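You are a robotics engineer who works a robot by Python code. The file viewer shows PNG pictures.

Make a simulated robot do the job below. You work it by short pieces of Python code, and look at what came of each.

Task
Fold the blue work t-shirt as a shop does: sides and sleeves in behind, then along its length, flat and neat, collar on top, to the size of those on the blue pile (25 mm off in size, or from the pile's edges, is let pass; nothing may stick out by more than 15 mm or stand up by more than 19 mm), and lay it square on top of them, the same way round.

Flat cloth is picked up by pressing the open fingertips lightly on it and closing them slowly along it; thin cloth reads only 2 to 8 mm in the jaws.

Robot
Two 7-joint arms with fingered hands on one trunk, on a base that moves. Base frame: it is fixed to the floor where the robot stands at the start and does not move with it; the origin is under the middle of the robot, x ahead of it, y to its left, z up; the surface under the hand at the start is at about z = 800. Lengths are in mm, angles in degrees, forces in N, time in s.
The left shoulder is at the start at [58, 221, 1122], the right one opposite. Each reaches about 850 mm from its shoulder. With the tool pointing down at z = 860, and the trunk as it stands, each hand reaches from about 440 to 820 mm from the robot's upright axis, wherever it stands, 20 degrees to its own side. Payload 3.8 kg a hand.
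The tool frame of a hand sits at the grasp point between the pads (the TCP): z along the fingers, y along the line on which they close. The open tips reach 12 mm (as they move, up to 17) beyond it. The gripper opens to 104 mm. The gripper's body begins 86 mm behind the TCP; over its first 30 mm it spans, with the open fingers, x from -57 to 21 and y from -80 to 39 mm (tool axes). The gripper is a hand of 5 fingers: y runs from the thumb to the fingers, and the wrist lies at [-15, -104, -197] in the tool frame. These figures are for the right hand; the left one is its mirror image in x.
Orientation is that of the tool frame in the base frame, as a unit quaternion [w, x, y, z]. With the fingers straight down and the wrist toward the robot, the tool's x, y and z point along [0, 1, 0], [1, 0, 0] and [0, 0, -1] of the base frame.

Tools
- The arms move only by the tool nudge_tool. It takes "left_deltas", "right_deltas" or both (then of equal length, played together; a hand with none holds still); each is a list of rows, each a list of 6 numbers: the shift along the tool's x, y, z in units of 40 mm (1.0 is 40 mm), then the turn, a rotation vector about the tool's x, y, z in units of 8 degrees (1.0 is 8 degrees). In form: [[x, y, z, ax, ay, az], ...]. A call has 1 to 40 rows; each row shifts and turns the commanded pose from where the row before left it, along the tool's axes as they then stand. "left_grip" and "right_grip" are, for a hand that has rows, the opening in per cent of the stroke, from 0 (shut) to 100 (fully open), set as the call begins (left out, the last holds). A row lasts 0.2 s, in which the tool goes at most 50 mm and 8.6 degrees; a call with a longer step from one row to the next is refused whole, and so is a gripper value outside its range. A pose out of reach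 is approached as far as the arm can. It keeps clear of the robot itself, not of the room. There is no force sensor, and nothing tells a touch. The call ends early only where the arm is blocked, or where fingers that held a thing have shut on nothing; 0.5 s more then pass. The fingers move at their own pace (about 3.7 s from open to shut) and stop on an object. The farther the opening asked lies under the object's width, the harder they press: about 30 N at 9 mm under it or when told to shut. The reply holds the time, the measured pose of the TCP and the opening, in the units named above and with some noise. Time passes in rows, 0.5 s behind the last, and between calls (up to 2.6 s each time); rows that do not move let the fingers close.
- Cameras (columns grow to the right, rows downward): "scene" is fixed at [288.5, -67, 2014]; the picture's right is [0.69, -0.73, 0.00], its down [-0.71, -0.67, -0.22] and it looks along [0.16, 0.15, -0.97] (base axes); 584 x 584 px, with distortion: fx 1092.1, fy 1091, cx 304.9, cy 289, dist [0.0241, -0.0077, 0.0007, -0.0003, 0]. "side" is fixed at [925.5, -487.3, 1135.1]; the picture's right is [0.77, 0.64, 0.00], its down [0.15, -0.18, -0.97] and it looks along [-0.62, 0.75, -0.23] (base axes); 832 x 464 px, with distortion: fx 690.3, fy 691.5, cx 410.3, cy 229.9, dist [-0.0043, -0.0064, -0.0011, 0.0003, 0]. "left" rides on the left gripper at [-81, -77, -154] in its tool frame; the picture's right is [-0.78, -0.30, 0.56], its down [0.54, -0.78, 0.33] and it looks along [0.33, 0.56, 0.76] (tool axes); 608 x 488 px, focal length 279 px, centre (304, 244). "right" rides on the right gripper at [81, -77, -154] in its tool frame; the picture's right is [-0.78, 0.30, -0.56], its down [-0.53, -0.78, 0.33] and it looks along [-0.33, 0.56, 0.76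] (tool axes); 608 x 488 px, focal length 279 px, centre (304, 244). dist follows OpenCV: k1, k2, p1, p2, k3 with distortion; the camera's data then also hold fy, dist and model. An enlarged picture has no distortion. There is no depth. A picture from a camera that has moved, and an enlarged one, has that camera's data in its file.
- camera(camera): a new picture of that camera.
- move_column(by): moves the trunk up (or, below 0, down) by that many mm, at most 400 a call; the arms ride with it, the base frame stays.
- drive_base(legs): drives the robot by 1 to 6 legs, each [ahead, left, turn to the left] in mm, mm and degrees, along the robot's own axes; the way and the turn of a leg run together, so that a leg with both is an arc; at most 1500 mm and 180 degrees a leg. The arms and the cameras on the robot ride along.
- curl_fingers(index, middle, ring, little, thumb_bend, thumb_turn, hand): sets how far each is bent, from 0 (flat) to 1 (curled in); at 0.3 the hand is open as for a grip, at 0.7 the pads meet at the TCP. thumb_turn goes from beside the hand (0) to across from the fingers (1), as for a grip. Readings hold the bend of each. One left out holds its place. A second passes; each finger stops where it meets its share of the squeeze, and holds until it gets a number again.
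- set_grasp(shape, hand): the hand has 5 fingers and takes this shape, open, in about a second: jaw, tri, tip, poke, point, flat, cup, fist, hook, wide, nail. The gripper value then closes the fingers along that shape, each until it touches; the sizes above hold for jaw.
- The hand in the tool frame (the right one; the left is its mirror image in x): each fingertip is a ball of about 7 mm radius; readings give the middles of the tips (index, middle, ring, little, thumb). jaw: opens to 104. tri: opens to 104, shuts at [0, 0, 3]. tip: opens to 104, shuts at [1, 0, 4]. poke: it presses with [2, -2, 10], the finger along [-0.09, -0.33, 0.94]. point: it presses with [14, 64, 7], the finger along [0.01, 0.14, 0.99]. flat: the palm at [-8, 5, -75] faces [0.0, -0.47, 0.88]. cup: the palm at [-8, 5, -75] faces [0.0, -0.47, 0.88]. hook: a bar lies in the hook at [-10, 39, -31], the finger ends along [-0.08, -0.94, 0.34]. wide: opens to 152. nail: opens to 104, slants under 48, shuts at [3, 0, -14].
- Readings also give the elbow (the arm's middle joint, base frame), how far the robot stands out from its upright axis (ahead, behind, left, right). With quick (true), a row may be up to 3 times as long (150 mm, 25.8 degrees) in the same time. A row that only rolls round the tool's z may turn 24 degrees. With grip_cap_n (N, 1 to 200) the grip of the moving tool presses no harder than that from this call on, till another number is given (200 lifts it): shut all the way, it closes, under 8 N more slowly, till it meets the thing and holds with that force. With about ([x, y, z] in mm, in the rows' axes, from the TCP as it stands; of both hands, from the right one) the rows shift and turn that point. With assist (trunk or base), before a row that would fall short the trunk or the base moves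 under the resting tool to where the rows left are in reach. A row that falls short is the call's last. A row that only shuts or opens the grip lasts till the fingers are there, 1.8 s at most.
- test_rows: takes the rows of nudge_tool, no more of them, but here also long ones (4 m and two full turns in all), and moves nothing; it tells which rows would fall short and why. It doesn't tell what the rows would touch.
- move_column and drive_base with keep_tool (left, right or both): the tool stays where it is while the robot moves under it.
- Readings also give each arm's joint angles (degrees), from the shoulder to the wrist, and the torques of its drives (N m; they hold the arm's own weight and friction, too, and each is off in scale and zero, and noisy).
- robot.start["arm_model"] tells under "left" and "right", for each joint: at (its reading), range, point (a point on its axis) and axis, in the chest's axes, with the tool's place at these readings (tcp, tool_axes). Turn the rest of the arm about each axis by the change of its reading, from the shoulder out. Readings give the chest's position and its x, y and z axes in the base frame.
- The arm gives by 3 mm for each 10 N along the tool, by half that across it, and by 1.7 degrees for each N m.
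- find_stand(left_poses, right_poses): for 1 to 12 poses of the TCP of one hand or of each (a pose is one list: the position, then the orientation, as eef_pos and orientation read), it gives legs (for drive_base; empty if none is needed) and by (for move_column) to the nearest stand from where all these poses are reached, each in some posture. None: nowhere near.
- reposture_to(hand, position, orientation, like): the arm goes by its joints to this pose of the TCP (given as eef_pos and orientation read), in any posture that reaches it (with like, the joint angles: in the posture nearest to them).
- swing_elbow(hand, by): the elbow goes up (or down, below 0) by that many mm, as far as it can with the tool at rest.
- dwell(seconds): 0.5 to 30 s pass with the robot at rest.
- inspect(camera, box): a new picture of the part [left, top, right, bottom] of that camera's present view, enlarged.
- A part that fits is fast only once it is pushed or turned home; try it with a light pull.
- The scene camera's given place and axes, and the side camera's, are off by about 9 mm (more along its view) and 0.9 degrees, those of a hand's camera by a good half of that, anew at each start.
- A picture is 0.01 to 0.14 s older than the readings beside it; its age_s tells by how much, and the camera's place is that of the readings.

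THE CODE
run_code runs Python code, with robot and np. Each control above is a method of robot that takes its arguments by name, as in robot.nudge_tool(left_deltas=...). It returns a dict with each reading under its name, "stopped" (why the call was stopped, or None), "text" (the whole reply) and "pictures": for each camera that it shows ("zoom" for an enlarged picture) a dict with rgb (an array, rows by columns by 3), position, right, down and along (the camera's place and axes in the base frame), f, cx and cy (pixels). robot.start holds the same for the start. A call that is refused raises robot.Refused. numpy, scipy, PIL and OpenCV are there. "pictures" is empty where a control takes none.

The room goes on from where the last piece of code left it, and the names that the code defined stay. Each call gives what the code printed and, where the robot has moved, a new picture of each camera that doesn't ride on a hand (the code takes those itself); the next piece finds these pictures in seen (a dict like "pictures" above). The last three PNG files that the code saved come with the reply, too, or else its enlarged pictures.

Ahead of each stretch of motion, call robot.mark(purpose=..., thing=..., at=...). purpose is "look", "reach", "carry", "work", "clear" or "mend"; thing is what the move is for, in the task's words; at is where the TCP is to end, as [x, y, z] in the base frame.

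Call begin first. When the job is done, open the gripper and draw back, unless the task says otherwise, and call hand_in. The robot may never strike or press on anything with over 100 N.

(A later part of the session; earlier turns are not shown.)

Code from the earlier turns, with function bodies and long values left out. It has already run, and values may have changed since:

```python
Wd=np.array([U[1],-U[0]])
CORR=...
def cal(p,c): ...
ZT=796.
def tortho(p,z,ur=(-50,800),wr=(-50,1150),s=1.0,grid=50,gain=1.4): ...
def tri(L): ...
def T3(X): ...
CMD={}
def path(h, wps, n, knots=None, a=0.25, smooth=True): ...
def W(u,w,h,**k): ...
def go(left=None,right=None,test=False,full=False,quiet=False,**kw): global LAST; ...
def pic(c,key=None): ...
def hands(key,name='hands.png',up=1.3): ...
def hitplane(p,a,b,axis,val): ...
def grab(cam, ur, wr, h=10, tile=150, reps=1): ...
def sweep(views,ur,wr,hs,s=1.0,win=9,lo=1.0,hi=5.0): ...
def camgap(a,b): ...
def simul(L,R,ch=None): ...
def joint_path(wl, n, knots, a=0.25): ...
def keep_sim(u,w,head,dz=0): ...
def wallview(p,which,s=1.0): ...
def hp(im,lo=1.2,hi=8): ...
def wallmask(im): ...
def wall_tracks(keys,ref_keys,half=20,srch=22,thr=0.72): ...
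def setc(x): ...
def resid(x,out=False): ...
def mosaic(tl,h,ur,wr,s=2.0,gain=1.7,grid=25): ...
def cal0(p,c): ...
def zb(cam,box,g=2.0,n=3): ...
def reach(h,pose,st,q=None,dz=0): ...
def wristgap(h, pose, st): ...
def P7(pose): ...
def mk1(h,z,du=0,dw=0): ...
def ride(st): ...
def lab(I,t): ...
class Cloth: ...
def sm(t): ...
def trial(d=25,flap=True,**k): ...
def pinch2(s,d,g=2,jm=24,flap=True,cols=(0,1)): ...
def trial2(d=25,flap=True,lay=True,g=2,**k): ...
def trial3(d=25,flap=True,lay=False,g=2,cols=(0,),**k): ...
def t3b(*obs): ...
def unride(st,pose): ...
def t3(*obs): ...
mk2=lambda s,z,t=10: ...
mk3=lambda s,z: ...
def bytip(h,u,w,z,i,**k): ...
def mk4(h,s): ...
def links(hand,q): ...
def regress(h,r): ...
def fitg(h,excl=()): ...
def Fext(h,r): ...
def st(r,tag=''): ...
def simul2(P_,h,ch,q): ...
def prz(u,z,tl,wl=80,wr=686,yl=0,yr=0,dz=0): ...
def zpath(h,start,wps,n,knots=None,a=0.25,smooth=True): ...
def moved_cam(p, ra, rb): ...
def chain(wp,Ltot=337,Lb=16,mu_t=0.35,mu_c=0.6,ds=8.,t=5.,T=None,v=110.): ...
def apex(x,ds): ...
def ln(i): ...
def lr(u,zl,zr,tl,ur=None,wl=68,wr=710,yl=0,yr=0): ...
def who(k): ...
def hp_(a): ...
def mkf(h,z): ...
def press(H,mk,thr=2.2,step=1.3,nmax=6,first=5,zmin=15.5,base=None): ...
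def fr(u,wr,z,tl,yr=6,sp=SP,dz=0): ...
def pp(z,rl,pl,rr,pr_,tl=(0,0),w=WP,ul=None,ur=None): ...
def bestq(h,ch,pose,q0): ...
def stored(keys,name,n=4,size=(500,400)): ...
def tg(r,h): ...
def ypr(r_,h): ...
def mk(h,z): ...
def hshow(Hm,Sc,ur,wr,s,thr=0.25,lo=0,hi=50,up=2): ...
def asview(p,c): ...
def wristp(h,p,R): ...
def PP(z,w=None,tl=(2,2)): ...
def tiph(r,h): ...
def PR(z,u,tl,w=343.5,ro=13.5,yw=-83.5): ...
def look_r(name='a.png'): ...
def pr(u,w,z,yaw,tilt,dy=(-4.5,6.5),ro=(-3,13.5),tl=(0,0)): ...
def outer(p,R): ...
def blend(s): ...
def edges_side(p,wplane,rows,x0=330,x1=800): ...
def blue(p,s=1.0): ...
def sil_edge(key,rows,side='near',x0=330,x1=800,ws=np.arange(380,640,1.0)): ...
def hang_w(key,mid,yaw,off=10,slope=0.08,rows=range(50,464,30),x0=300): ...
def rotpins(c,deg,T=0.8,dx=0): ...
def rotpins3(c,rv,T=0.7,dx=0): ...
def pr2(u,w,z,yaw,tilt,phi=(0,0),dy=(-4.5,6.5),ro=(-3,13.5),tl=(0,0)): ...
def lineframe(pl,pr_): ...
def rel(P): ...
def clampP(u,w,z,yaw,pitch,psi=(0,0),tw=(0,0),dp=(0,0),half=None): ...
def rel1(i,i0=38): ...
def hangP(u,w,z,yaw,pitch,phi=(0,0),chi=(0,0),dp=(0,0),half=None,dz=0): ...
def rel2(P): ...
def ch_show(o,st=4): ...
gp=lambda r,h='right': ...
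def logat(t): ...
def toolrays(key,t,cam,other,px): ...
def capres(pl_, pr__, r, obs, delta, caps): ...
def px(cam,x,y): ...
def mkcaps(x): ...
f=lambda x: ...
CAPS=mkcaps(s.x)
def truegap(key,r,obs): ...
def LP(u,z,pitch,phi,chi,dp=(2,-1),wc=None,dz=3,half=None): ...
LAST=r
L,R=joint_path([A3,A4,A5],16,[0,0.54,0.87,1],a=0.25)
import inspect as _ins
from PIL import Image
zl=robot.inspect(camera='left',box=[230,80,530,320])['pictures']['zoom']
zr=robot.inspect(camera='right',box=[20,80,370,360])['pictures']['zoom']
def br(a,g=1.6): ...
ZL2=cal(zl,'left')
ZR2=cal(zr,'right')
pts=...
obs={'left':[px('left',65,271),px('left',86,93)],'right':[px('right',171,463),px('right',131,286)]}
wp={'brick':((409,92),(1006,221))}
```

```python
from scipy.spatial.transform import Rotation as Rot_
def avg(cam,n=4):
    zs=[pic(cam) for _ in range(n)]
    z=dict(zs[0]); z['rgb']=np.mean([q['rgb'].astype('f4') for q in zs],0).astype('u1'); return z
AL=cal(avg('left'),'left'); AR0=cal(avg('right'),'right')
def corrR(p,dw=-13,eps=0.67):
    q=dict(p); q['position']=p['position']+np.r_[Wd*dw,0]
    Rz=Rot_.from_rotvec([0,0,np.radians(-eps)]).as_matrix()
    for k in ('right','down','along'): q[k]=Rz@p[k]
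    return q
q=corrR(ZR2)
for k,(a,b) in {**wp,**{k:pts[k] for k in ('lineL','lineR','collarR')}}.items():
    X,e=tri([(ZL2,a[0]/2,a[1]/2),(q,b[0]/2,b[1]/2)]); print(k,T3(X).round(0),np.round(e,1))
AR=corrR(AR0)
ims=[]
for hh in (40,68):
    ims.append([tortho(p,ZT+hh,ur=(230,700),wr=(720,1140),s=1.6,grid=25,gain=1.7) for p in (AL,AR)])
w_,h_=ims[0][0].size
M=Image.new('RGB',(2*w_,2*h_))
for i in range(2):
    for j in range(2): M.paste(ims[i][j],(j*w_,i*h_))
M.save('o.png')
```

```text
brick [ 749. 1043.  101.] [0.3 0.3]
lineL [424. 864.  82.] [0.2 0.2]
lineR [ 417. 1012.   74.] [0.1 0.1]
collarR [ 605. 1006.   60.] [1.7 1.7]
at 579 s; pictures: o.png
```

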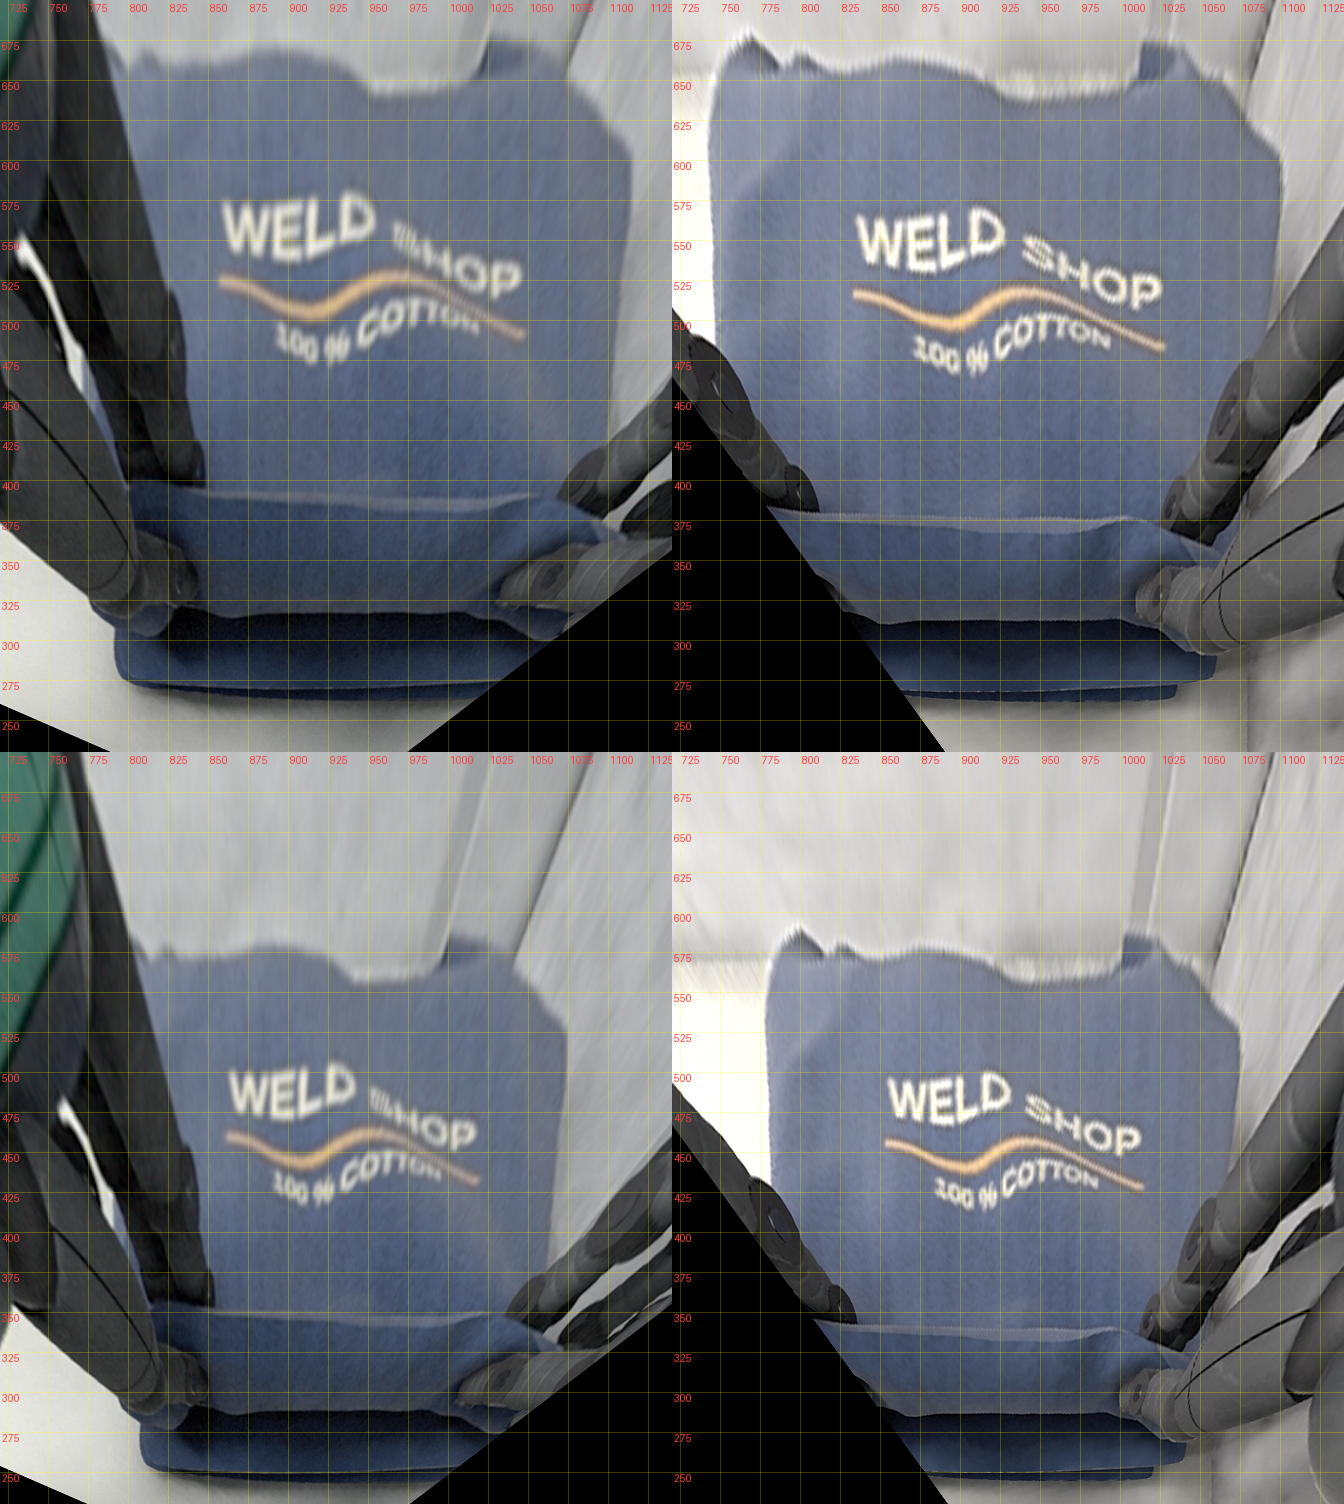

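```python
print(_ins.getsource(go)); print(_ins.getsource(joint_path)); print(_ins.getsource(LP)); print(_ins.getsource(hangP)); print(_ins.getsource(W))
P1=LP(299,73,18,(4,4),(8,-16),half=89)
P2=LP(264,76,18,(4,4),(8,-16),half=89)
for P in (P1,P2):
    for h in P: print(h,T3(P[h][0]).round(1), round(outer(*P[h]),1) if h=='right' else '')
L,R=joint_path([P1],3,[0,1])
print(np.round(L,2),np.round(R,2))
```

```text
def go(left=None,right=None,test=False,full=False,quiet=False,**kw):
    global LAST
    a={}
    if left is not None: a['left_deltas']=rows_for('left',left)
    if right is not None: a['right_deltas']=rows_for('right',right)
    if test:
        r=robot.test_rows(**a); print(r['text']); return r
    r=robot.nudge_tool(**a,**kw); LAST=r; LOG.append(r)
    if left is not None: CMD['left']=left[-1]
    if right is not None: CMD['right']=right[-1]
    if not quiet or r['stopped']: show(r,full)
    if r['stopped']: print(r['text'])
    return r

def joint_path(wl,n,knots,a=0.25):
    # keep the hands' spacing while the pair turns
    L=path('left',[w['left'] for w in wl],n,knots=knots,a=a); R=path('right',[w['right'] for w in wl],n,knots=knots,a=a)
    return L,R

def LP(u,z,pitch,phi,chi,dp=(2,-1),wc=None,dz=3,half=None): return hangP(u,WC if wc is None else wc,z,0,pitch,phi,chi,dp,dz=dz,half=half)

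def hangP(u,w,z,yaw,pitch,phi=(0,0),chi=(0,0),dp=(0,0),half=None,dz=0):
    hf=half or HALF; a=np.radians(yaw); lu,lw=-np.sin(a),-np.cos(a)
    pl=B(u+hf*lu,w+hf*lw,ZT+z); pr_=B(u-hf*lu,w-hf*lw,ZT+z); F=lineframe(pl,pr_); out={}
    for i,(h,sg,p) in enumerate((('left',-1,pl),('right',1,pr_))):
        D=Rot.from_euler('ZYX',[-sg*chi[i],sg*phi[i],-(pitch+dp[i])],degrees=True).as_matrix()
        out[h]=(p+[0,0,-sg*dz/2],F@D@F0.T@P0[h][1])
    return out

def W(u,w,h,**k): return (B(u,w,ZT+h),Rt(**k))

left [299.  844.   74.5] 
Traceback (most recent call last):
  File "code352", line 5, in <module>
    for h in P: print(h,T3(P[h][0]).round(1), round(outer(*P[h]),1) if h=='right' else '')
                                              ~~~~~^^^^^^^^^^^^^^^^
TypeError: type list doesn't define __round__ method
at 579 s; pictures: none, as the robot has not moved
```

```python
for P in (P1,P2):
    for h in P: print(h,T3(P[h][0]).round(1), outer(*P[h]) if h=='right' else '')
print(outer(*CMD['right']))
for h in CMD: print(h,T3(CMD[h][0]).round(1))
print(tg(LAST,'left'),tg(LAST,'right'),tiph(LAST,'left'),tiph(LAST,'right'))
```

```text
left [299.  844.   74.5] 
right [ 299.  1022.    71.5] [1103, 1093, 1075, 1092]
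left [264.  844.   77.5] 
right [ 264.  1022.    74.5] [1103, 1093, 1075, 1092]
[1103, 1093, 1075, 1092]
left [300.  844.   83.5]
right [ 300.  1022.    80.5]
([20.2, 20.9, 30.3], 19.7, 16.5) ([16.6, 19.0, 33.6], 16.3, 13.9) [76.3, 74.3, 74.1, 83.6, 68.7] [72.8, 69.2, 66.6, 73.8, 66.7]
at 579 s; pictures: none, as the robot has not moved
```

```python
robot.mark(purpose='carry',thing='blue work t-shirt (set the fold down on the pile)',at=P1['right'][0].tolist())
P1=LP(299,74,18,(4,4),(8,-16),half=89)
P2=LP(268,77,18,(4,4),(8,-16),half=89)
L,R=joint_path([P1],2,[0,1])
r=go(L,R)
robot.mark(purpose='clear',thing='blue work t-shirt (let go of the fold)',at=P2['right'][0].tolist())
L,R=joint_path([P2],9,[0,1],a=0.3)
L=[P1['left']]+L; R=[P1['right']]+R
r=go(L,R,left_grip=50,right_grip=50)
st(r); print(tiph(r,'left'),tiph(r,'right'))
hands('m1')
```

```text
t 580.5 stopped None base [-187.5  627.7] -10.1 chest z 1130.8
left [300.  843.9  73.9] w=0.0 elbow [191. 457. 249.] err [ 1.  -0.1 -1.6] rot [-0.   0.   0.3]
right [ 299.2 1022.5   72.2] w=0.0 elbow [-190.  998.   71.] err [ 0.2  0.5 -0.3] rot [-0.1  0.  -0.1]
t 583.9 stopped None base [-187.5  627.7] -10.1 chest z 1131.4
left [269.1 843.7  76.8] w=51.9 elbow [190. 463. 247.] err [ 1.1 -0.3 -1.7] rot [-0.   0.1  0.2]
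right [ 268.3 1022.4   74.7] w=52.5 elbow [-219.  990.   71.] err [ 0.3  0.4 -0.8] rot [-0.  -0.1 -0. ]
 t 583.9 stop None | l [269.1 843.7  76.8] err [ 1. -0. -2.] F [ 1.5  0.7 -1. ] w 51.9 | r [ 268.3 1022.4   74.7] err [ 0.  0. -1.] F [-0.4 -0.2  0.1] w 52.5
[80.4, 79.6, 82.3, 92.6, 52.2] [81.3, 77.1, 76.9, 83.5, 48.8]
at 584 s; pictures: scene, side, hands.png
```

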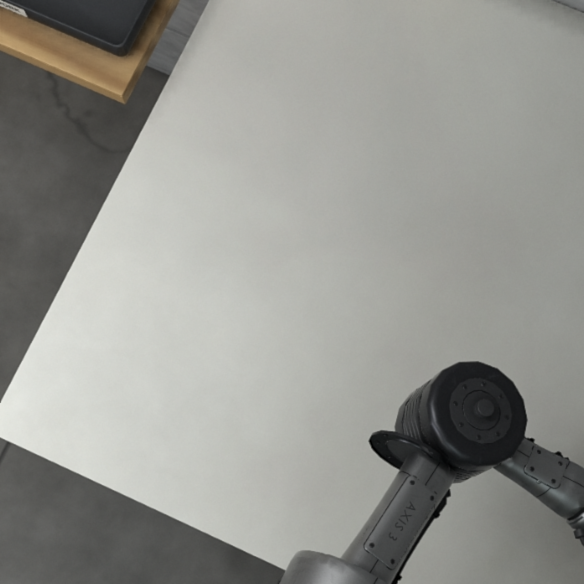

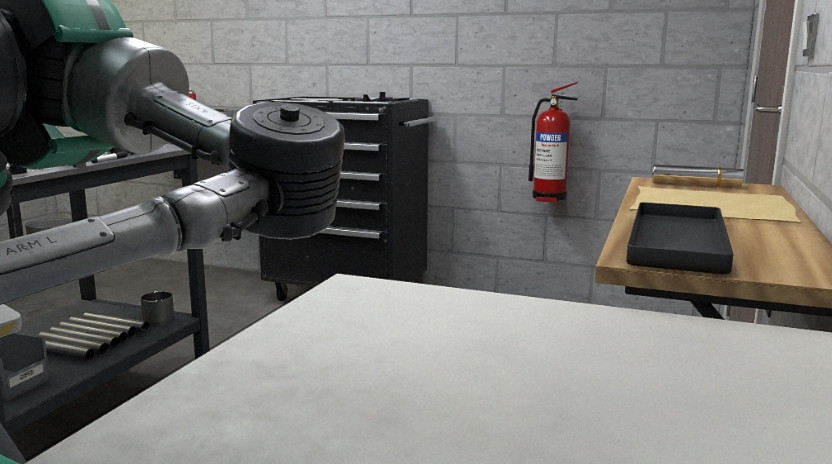

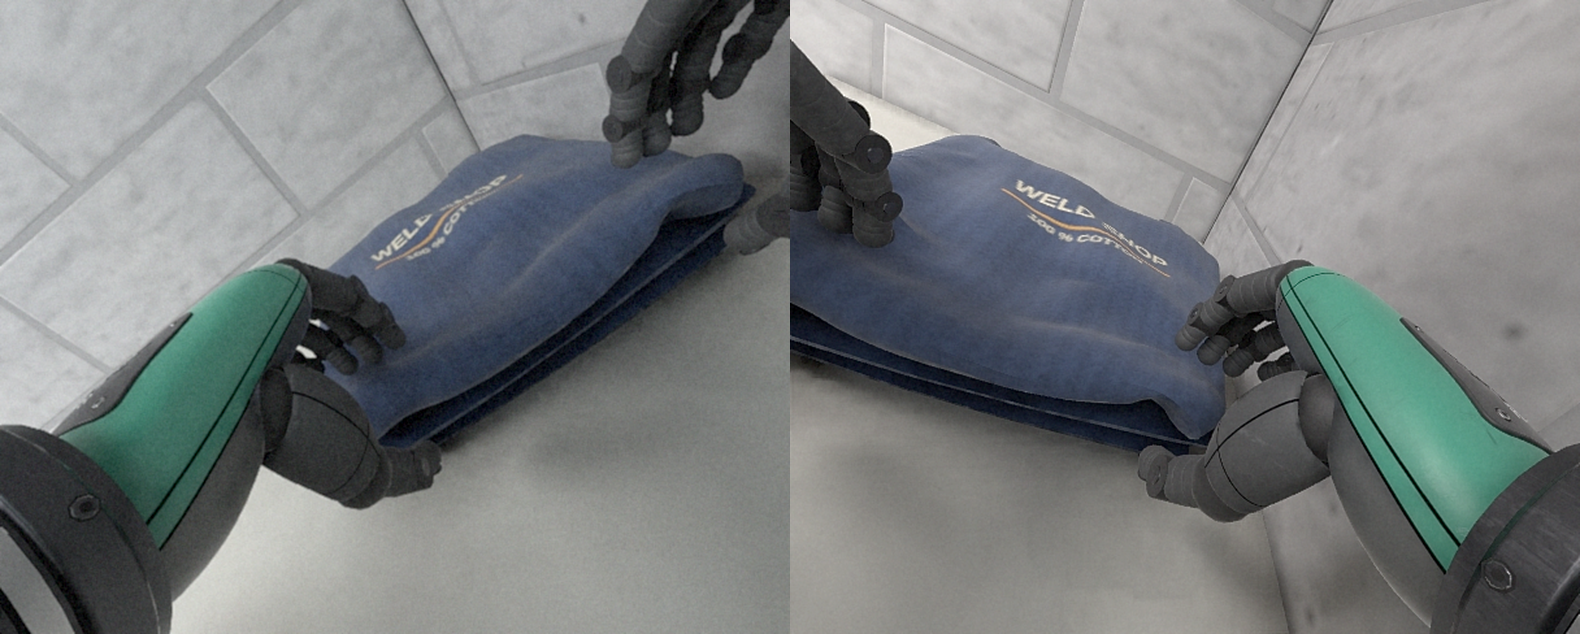

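```python
P3=LP(300,175,12,(4,4),(8,-16),half=89)
P4=LP(400,250,4,(4,4),(8,-16),half=89)
L,R=joint_path([P3,P4],10,[0,0.45,1])
print(simul(L,R))
print([outer(*p)[0] for p in R])
go(L,R,test=True)
```

```text
left max err 0.3 min margin 22 end q [ 99.   7. -74.  80.  43. -82.  70.] elbow [200. 470. 333.] max elbow w 470
right max err 0.3 min margin 19 end q [ 57.  35.  -7.  94.  48. -82.  17.] elbow [  -2. 1055.  186.] max elbow w 1063
{'left': [(array([ 84.87936064,   7.98848584, -96.93094324, 107.30275355,
        11.3728302 , -92.66515445, 101.61233169]), np.float64(0.2212703538599118), array([190.6, 462.3, 251.4]), array([100.8, 777.5, 219.9])), (array([ 86.70742981,   8.56357577, -93.65049671, 107.95598983,
        15.24539169, -92.97344293,  99.00675046]), np.float64(0.18137856368657115), array([193.7, 460. , 262.1]), array([108.4, 777.7, 247.6])), (array([ 88.83500609,   9.13943743, -89.73390813, 107.60080997,
        19.94483492, -92.83503253,  95.68229125]), np.float64(0.0004879939804845586), array([196.7, 457.6, 274.8]), array([121. , 778. , 279.7])), (array([ 90.76356414,   9.54219119, -86.14969676, 106.19037231,
        24.37017009, -92.26067904,  92.29557513]), np.float64(0.00037796563031863574), array([198.8, 455.8, 286.4]), array([136.1, 778.3, 309.1])), (array([ 92.44278091,   9.75601812, -82.99341915, 103.91020193,
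        28.4501677 , -91.35000538,  88.88208055]), np.float64(0.2522973202244937), array([200.2, 454.8, 296.5]), array([153. , 778.4, 335.2])), (array([ 94.05347005,   9.70960322, -80.16452518, 100.24252596,
        32.34936391, -89.88560237,  84.99302266]), np.float64(0.0003841028602363345), array([201.1, 455. , 306.1]), array([174.9, 778.9, 359.4])), (array([ 95.60834004,   9.33690578, -77.6808037 ,  95.24929237,
        35.992193  , -87.89403997,  80.5904445 ]), np.float64(0.0006180573256799321), array([201.5, 456.8, 315.3]), array([201.4, 779.3, 381.8])), (array([ 97.10294547,   8.44439292, -75.60516048,  88.89326215,
        39.32348707, -85.51614527,  75.70082472]), np.float64(0.0010359141246984924), array([201.3, 461.1, 324. ]), array([231.4, 779.7, 401.8])), (array([ 98.26117185,   7.27483225, -74.18811207,  82.78974974,
        41.79812187, -83.35852956,  71.40904077]), np.float64(0.19094040343761376), array([200.5, 466.9, 330.6]), array([257.6, 779.8, 415.8])), (array([ 98.70721046,   6.67166931, -73.70779307,  80.16464032,
        42.69741146, -82.48512301,  69.66521933]), np.float64(0.17870488865704437), array([200.1, 469.8, 333.1]), array([268.1, 779.9, 420.6]))], 'right': [(array([ -1.60732166,  27.02026279,  19.04950419, 124.48100884,
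        47.36509823, -53.40724834,   1.96572935]), np.float64(0.2647040278741303), array([-213.6,  994.6,   72.6]), array([  82.1, 1057.7,  202.9])), (array([  2.26481966,  29.13979439,  18.96625168, 125.18565754,
        47.22510502, -58.47181966,   5.66125961]), np.float64(0.2514445842704096), array([-197.5, 1006.9,   77. ]), array([  89.2, 1058.7,  230.4])), (array([  8.14127222,  31.97412085,  17.73658936, 124.65087604,
        47.51906842, -64.11796152,   9.72633366]), np.float64(0.0009417050900456255), array([-173.8, 1023. ,   85.4]), array([ 101.4, 1060.1,  262.4])), (array([ 14.73870244,  34.65132394,  15.44140185, 122.87209864,
        48.0987964 , -68.95027999,  13.12463164]), np.float64(0.0006632155382396921), array([-148.5, 1037.9,   96.8]), array([ 115.9, 1061.5,  291.6])), (array([ 21.72662136,  36.81554872,  12.27402427, 120.04590415,
        48.79242906, -72.964811  ,  15.74078983]), np.float64(0.00039909902433953563), array([-123.2, 1050. ,  110.2]), array([ 132.4, 1062.9,  317.5])), (array([ 29.72400425,  38.23971222,   7.93207362, 115.76559028,
        49.29602926, -76.33451528,  17.62849511]), np.float64(0.0004638754270370135), array([ -95.3, 1059. ,  126.2]), array([ 153.6, 1064.5,  341.7])), (array([ 38.42120113,  38.48725905,   2.84269299, 110.0273144 ,
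        49.37535669, -79.02378875,  18.56304426]), np.float64(0.0006358077648854345), array([ -65.6, 1063.2,  143.9]), array([ 179.4, 1066.1,  364. ])), (array([ 47.17479467,  37.42321629,  -2.27475083, 102.96594592,
        48.93061521, -80.98582974,  18.46473753]), np.float64(0.000974083185443703), array([ -35.3, 1062.2,  162.8]), array([ 208.8, 1067.6,  383.8])), (array([ 53.99166545,  35.73356838,  -6.07253288,  96.32970973,
        48.21662839, -81.96311828,  17.6838208 ]), np.float64(0.0003020411827013492), array([ -11.3, 1057.8,  179.1]), array([ 234.6, 1068.9,  397.7])), (array([ 56.51531651,  34.92892112,  -7.41129607,  93.5691556 ,
        47.87610832, -82.17491339,  17.23460148]), np.float64(0.0002928566444975751), array([  -2.4, 1055.4,  185.6]), array([ 244.9, 1069.4,  402.5]))]}
[1103, 1104, 1106, 1107, 1108, 1110, 1111, 1112, 1114, 1114]
every row is in reach
left fingertips at the last pose, as now bent (base frame): [[820.0, -394.0, 1050.0], [818.0, -377.0, 1048.0], [817.0, -360.0, 1051.0], [814.0, -345.0, 1061.0], [754.0, -396.0, 1036.0]]
right fingertips at the last pose, as now bent (base frame): [[875.0, -548.0, 1050.0], [880.0, -564.0, 1045.0], [883.0, -580.0, 1044.0], [885.0, -599.0, 1051.0], [811.0, -565.0, 1033.0]]
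at 584 s; pictures: scene, side
```

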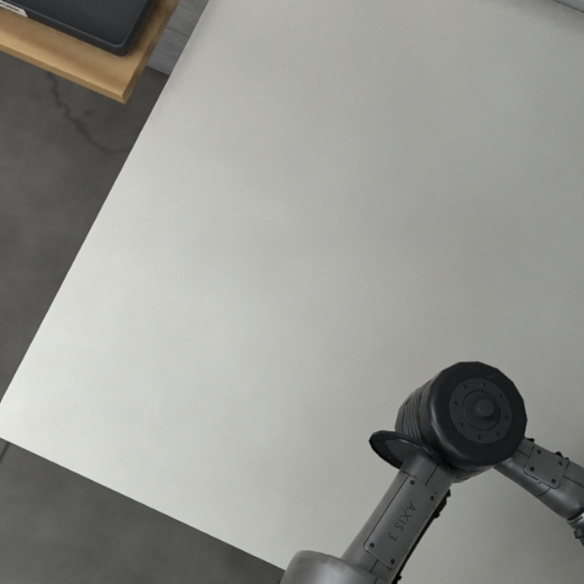

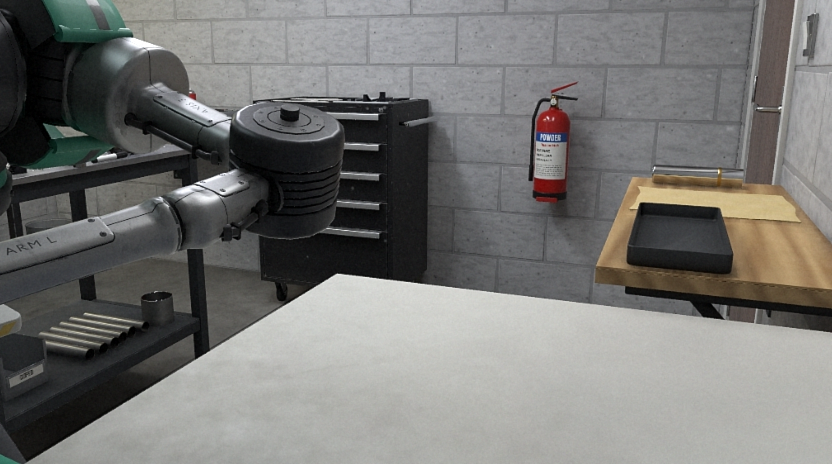

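```python
G={}
G['a_l']=grab('left',(250,640),(770,1090),h=60,tile=150,reps=2)
G['a_r']=grab('right',(250,640),(770,1090),h=60,tile=150,reps=2)
print(len(G['a_l']),len(G['a_r']))
for (u,z,pit,wc) in [(250,150,20,925),(230,160,24,925),(215,170,28,925),(240,170,24,915),(260,170,18,910)]:
    P=LP(u,z,pit,(4,4),(8,-16),half=89,wc=wc)
    R=path('right',[P['right']],5)
    print(u,z,pit,wc,outer(*P['right']),end=' ')
    _=simul(None,R)
```

```text
8 8
250 150 20 925 [1094, 1084, 1067, 1083] right max err 0.2 min margin 11 end q [ -1.  29.  24. 133.  48. -60.   7.] elbow [-213. 1004.   78.] max elbow w 1004
230 160 24 925 [1091, 1083, 1067, 1082] right max err 0.3 min margin 6 end q [ -7.  26.  29. 138.  51. -56.   4.] elbow [-239.  990.   76.] max elbow w 990
215 170 28 925 [1088, 1081, 1067, 1081] right max err 0.3 min margin 3 end q [-12.  24.  32. 141.  53. -52.   1.] elbow [-260.  977.   76.] max elbow w 989
240 170 24 915 [1081, 1073, 1057, 1072] right max err 0.3 min margin 6 end q [ -3.  27.  26. 138.  47. -58.   7.] elbow [-223.  994.   74.] max elbow w 994
260 170 18 910 [1080, 1070, 1052, 1069] right max err 0.1 min margin 10 end q [  5.  31.  20. 134.  46. -66.  13.] elbow [-186. 1016.   81.] max elbow w 1016
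at 584 s; pictures: 2563_zoom.png, 2564_zoom.png, 2565_zoom.png
```

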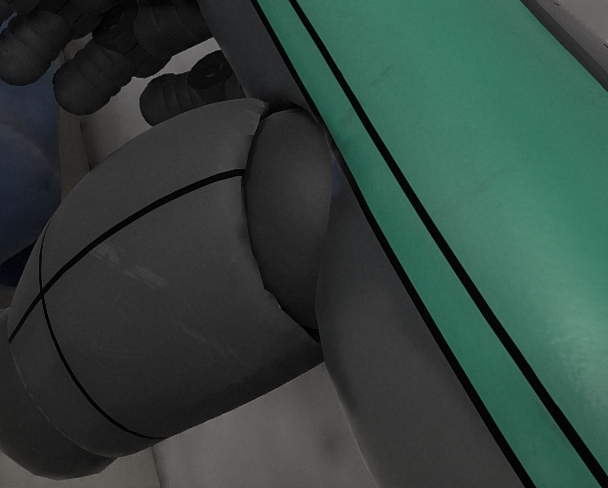

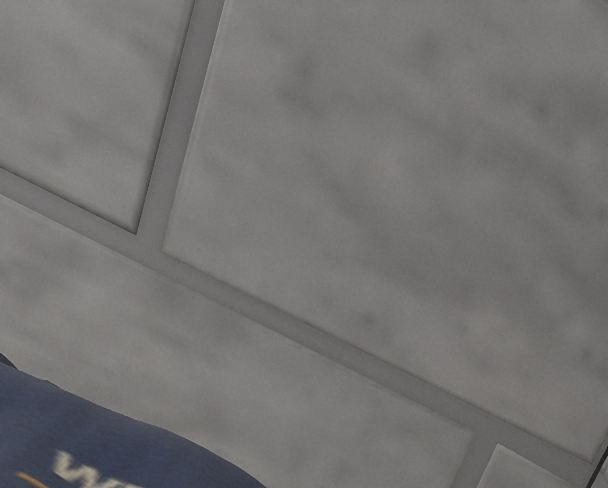

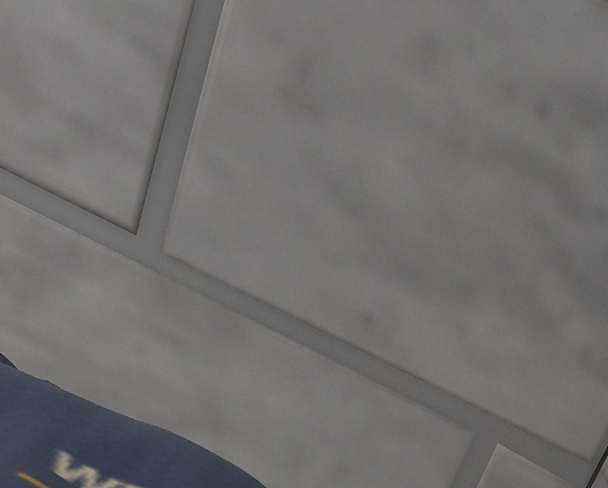

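```python
PR=LP(250,150,20,(4,4),(8,-16),half=89,wc=925)['right']
PLa=LP(285,150,14,(4,4),(8,-16),half=89,wc=925)['left']
PL=LP(385,225,2,(4,4),(8,-16),half=89,wc=915)['left']
L=path('left',[PLa,PL],9,knots=[0,0.4,1])
R=path('right',[PR],5); R=R+[R[-1]]*4
_=simul(L,R)
print([round(float(camgap({'left':l,'right':r_})),0) if False else 0 for l,r_ in zip(L,R)])
cams=lambda P,h: T3(P[0]+P[1]@np.array([-81 if h=='left' else 81,-77,-154.]))
for l,r_ in zip(L,R): print(cams(l,'left').round(),cams(r_,'right').round(), np.linalg.norm(cams(l,'left')-cams(r_,'right')).round())
```

```text
left max err 0.3 min margin 22 end q [ 96.  11. -75.  87.  43. -84.  72.] elbow [203. 448. 320.] max elbow w 462
right max err 0.2 min margin 11 end q [ -1.  29.  24. 133.  48. -60.   7.] elbow [-213. 1004.   78.] max elbow w 1004
[0, 0, 0, 0, 0, 0, 0, 0, 0]
[120. 882. 201.] [127. 959. 201.] 78.0
[126. 880. 226.] [122. 957. 217.] 78.0
[135. 878. 254.] [117. 955. 234.] 82.0
[148. 875. 279.] [111. 952. 250.] 91.0
[168. 872. 305.] [108. 951. 259.] 109.0
[194. 870. 329.] [108. 951. 259.] 137.0
[227. 869. 351.] [108. 951. 259.] 171.0
[258. 868. 367.] [108. 951. 259.] 203.0
[271. 867. 373.] [108. 951. 259.] 216.0
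at 584 s; pictures: none, as the robot has not moved
```

```python
robot.mark(purpose='clear',thing='blue work t-shirt on the pile',at=PL[0].tolist())
r=go(L,R)
hands('m2')
G['b_l']=grab('left',(250,650),(760,1100),h=55,tile=110,reps=2)
G['b_r']=grab('right',(250,650),(760,1100),h=55,tile=130,reps=2)
print(len(G['b_l']),len(G['b_r']))
mosaic(G['b_l'],62,(230,680),(740,1120),s=2.4,gain=2.0).save('mo.png')
```

```text
t 586.0 stopped None base [-187.5  627.7] -10.1 chest z 1130.9
left [385.7 826.5 226.2] w=51.8 elbow [203. 450. 317.] err [ 0.7  0.5 -0.3] rot [-0.   0.1 -0. ]
right [ 250.2 1014.2  147.6] w=52.5 elbow [-213. 1006.   78.] err [ 0.2  0.2 -0.9] rot [0.2 0.1 0. ]
16 9
at 586 s; pictures: scene, side, hands.png, mo.png
```

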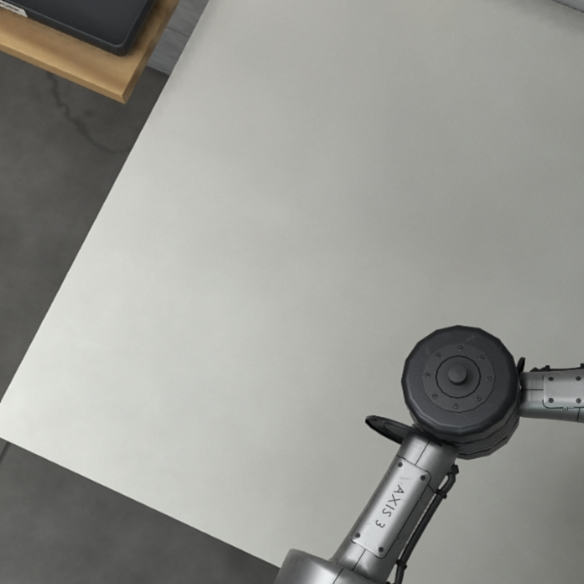

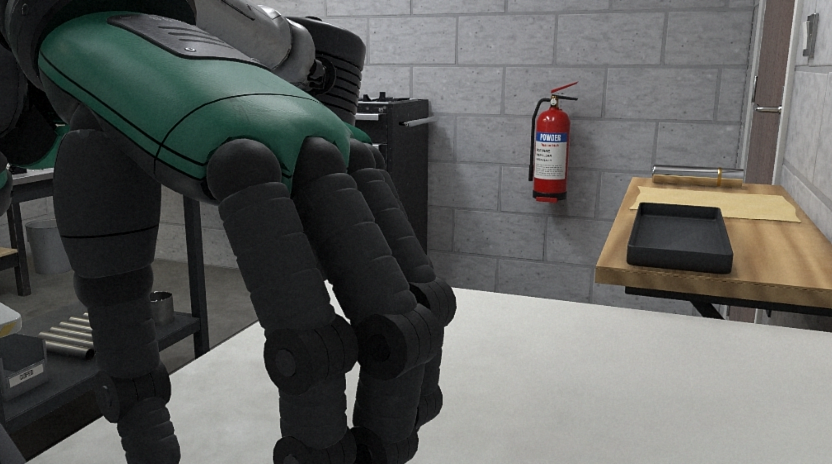

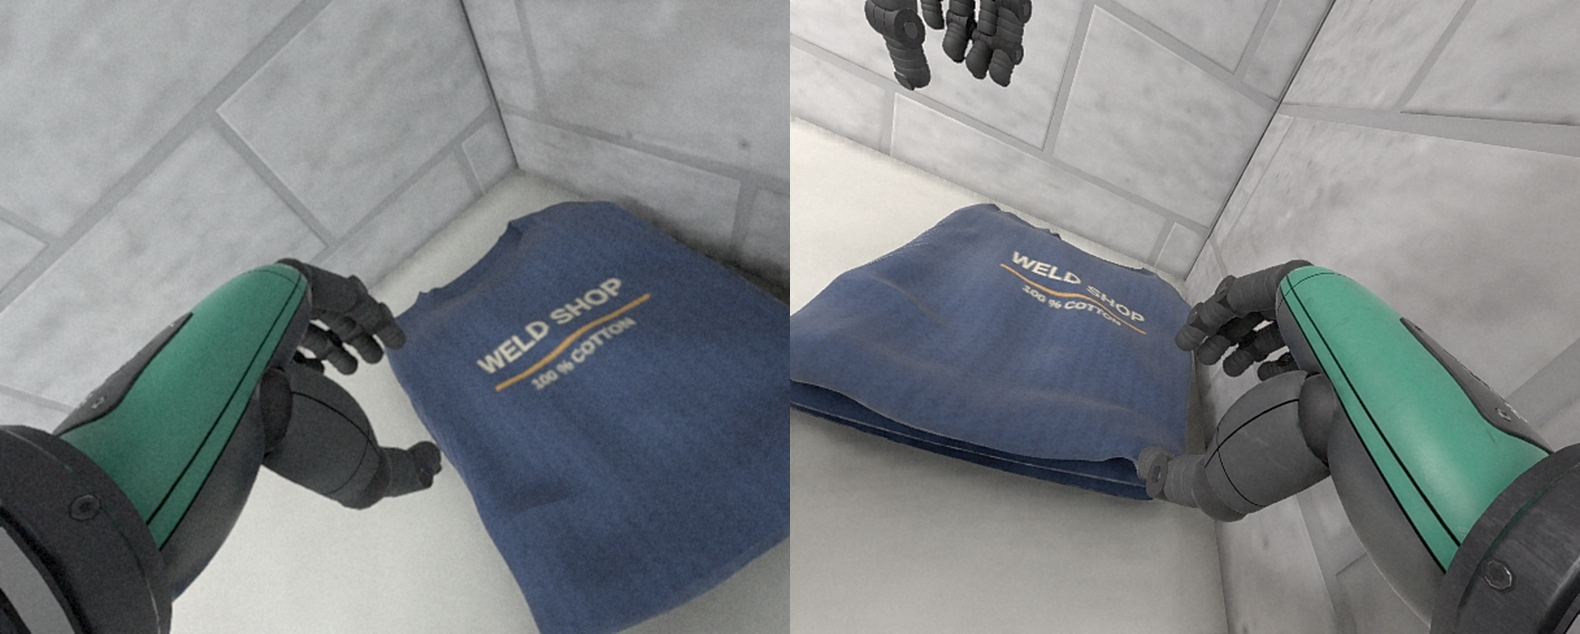

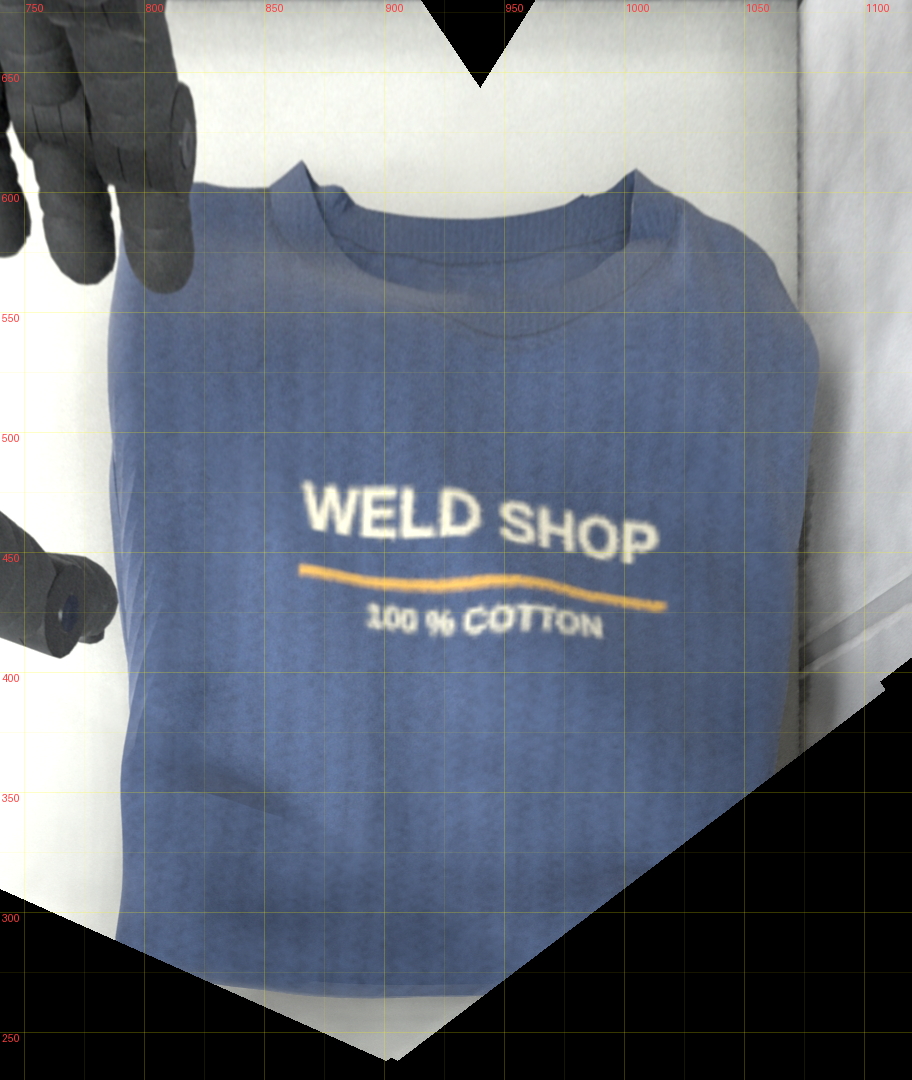

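```python
hs=np.arange(35,105,1.0)
ur=(250,640); wr=(770,1100)
Hm,Sc,I=sweep([G['a_l'],G['b_l']],ur,wr,hs,s=1.0,win=8,lo=1.2,hi=6)
print(np.percentile(Sc,[10,50,90]))
ims=[mosaic(G[k],68,(230,680),(740,1120),s=1.4,gain=2.0) for k in ('a_l','b_l','a_r','b_r')]
w_,h_=ims[0].size
M=Image.new('RGB',(2*w_,2*h_))
for i,im in enumerate(ims): M.paste(im,((i%2)*w_,(i//2)*h_))
M.save('o.png')
```

```text
(Hm, Sc, ur, wr, s, thr=0.25, lo=0, hi=50, up=2)
[0.0238659  0.33336595 0.59853708]
at 586 s; pictures: o.png
```

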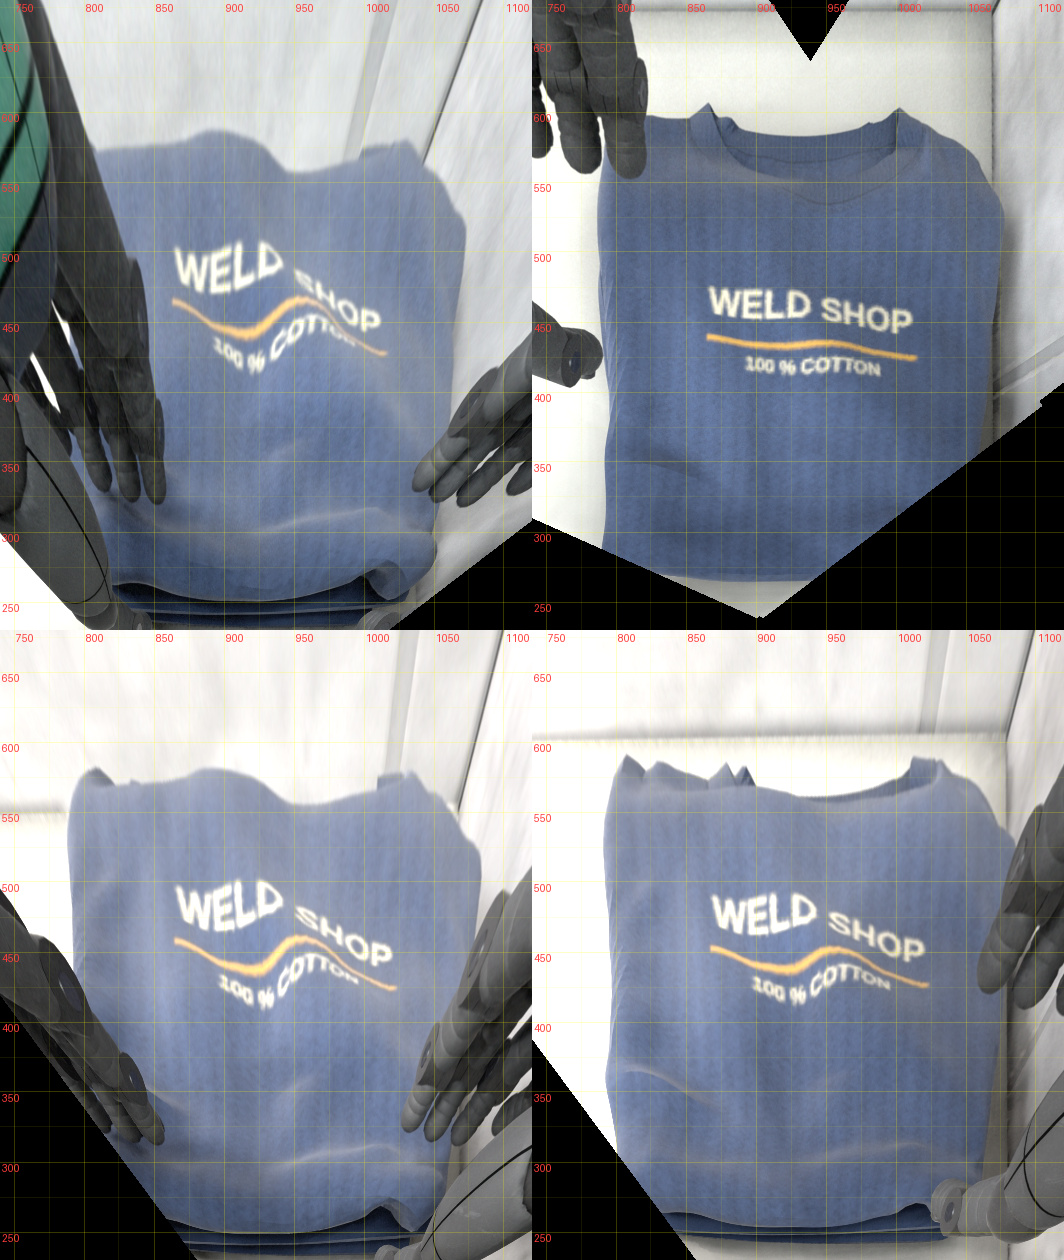

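```python
I1=hshow(Hm,Sc,ur,wr,1.0,thr=0.2,lo=45,hi=95,up=2)
Hm2,Sc2,_=sweep([G['a_r'],G['b_r']],ur,wr,hs,s=1.0,win=8,lo=1.2,hi=6)
I2=hshow(Hm2,Sc2,ur,wr,1.0,thr=0.2,lo=45,hi=95,up=2)
M=Image.new('RGB',(I1.width*2,I1.height)); M.paste(I1,(0,0)); M.paste(I2,(I1.width,0)); M.save('o.png')
```

```text
at 586 s; pictures: o.png
```

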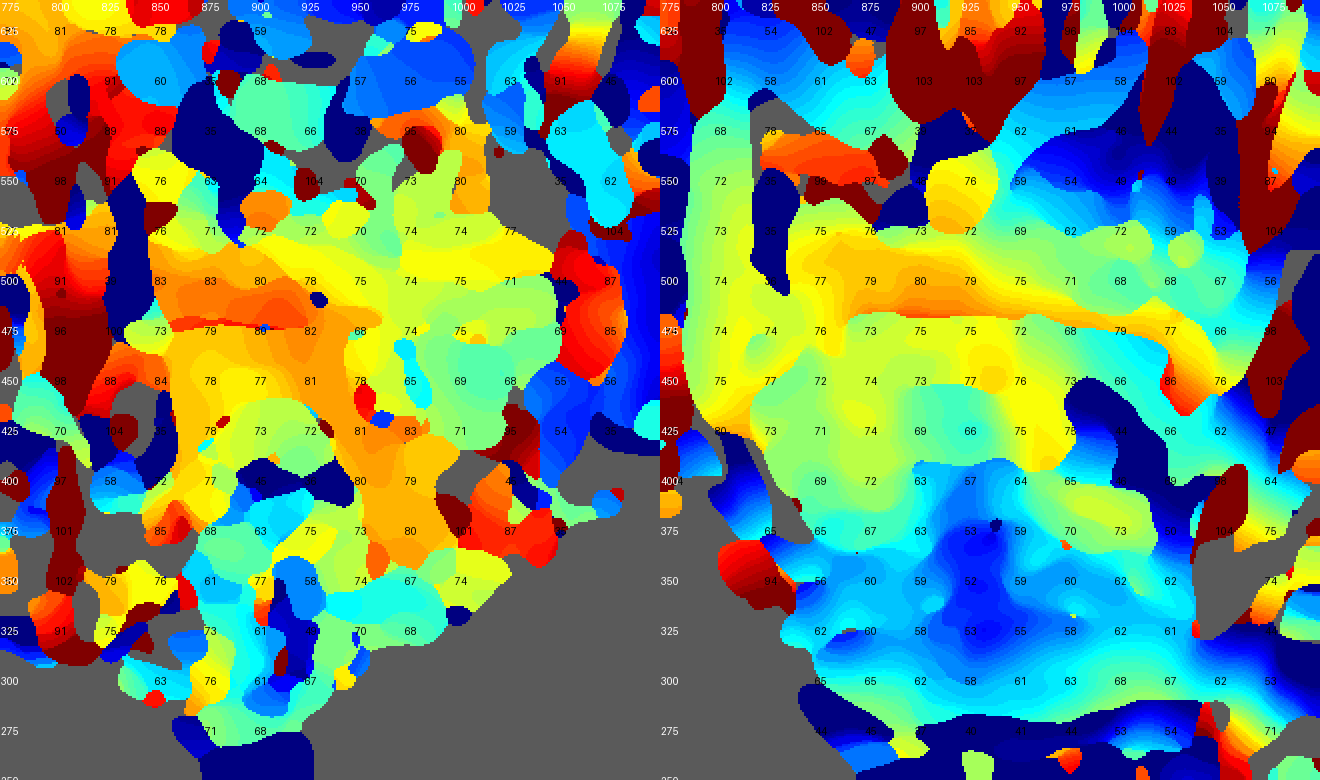

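```python
PL2=LP(480,210,-2,(4,4),(8,-16),half=89,wc=940)['left']
L=path('left',[PL2],5)
_=simul(L,None)
print(cams(PL2,'left').round())
robot.mark(purpose='look',thing='collar half of the blue work t-shirt on the pile',at=PL2[0].tolist())
r=go(L,None)
hands('m3')
G['c_l']=grab('left',(330,650),(770,1100),h=60,tile=110,reps=3)
print(len(G['c_l']))
mosaic(G['c_l'],62,(230,680),(740,1120),s=2.4,gain=2.0).save('mo.png')
Hm3,Sc3,_=sweep([G['b_l'],G['c_l']],ur,wr,hs,s=1.0,win=7,lo=1.0,hi=5)
hshow(Hm3,Sc3,ur,wr,1.0,thr=0.2,lo=45,hi=95,up=3).save('o.png')
```

```text
left max err 0.2 min margin 20 end q [ 98.  -3. -72.  49.  48. -70.  54.] elbow [188. 520. 330.] max elbow w 520
[376. 893. 365.]
t 587.4 stopped None base [-187.5  627.7] -10.1 chest z 1131.6
left [481.  850.5 209.7] w=51.8 elbow [187. 519. 339.] err [ 1.  -0.5 -1.8] rot [ 0.2  0.2 -0.1]
right [ 250.2 1014.5  147.7] w=52.5 elbow [-213. 1006.   79.] err [ 0.2  0.5 -0.8] rot [ 0.2 -0.   0. ]
17
at 587 s; pictures: scene, side, hands.png, mo.png, o.png
```

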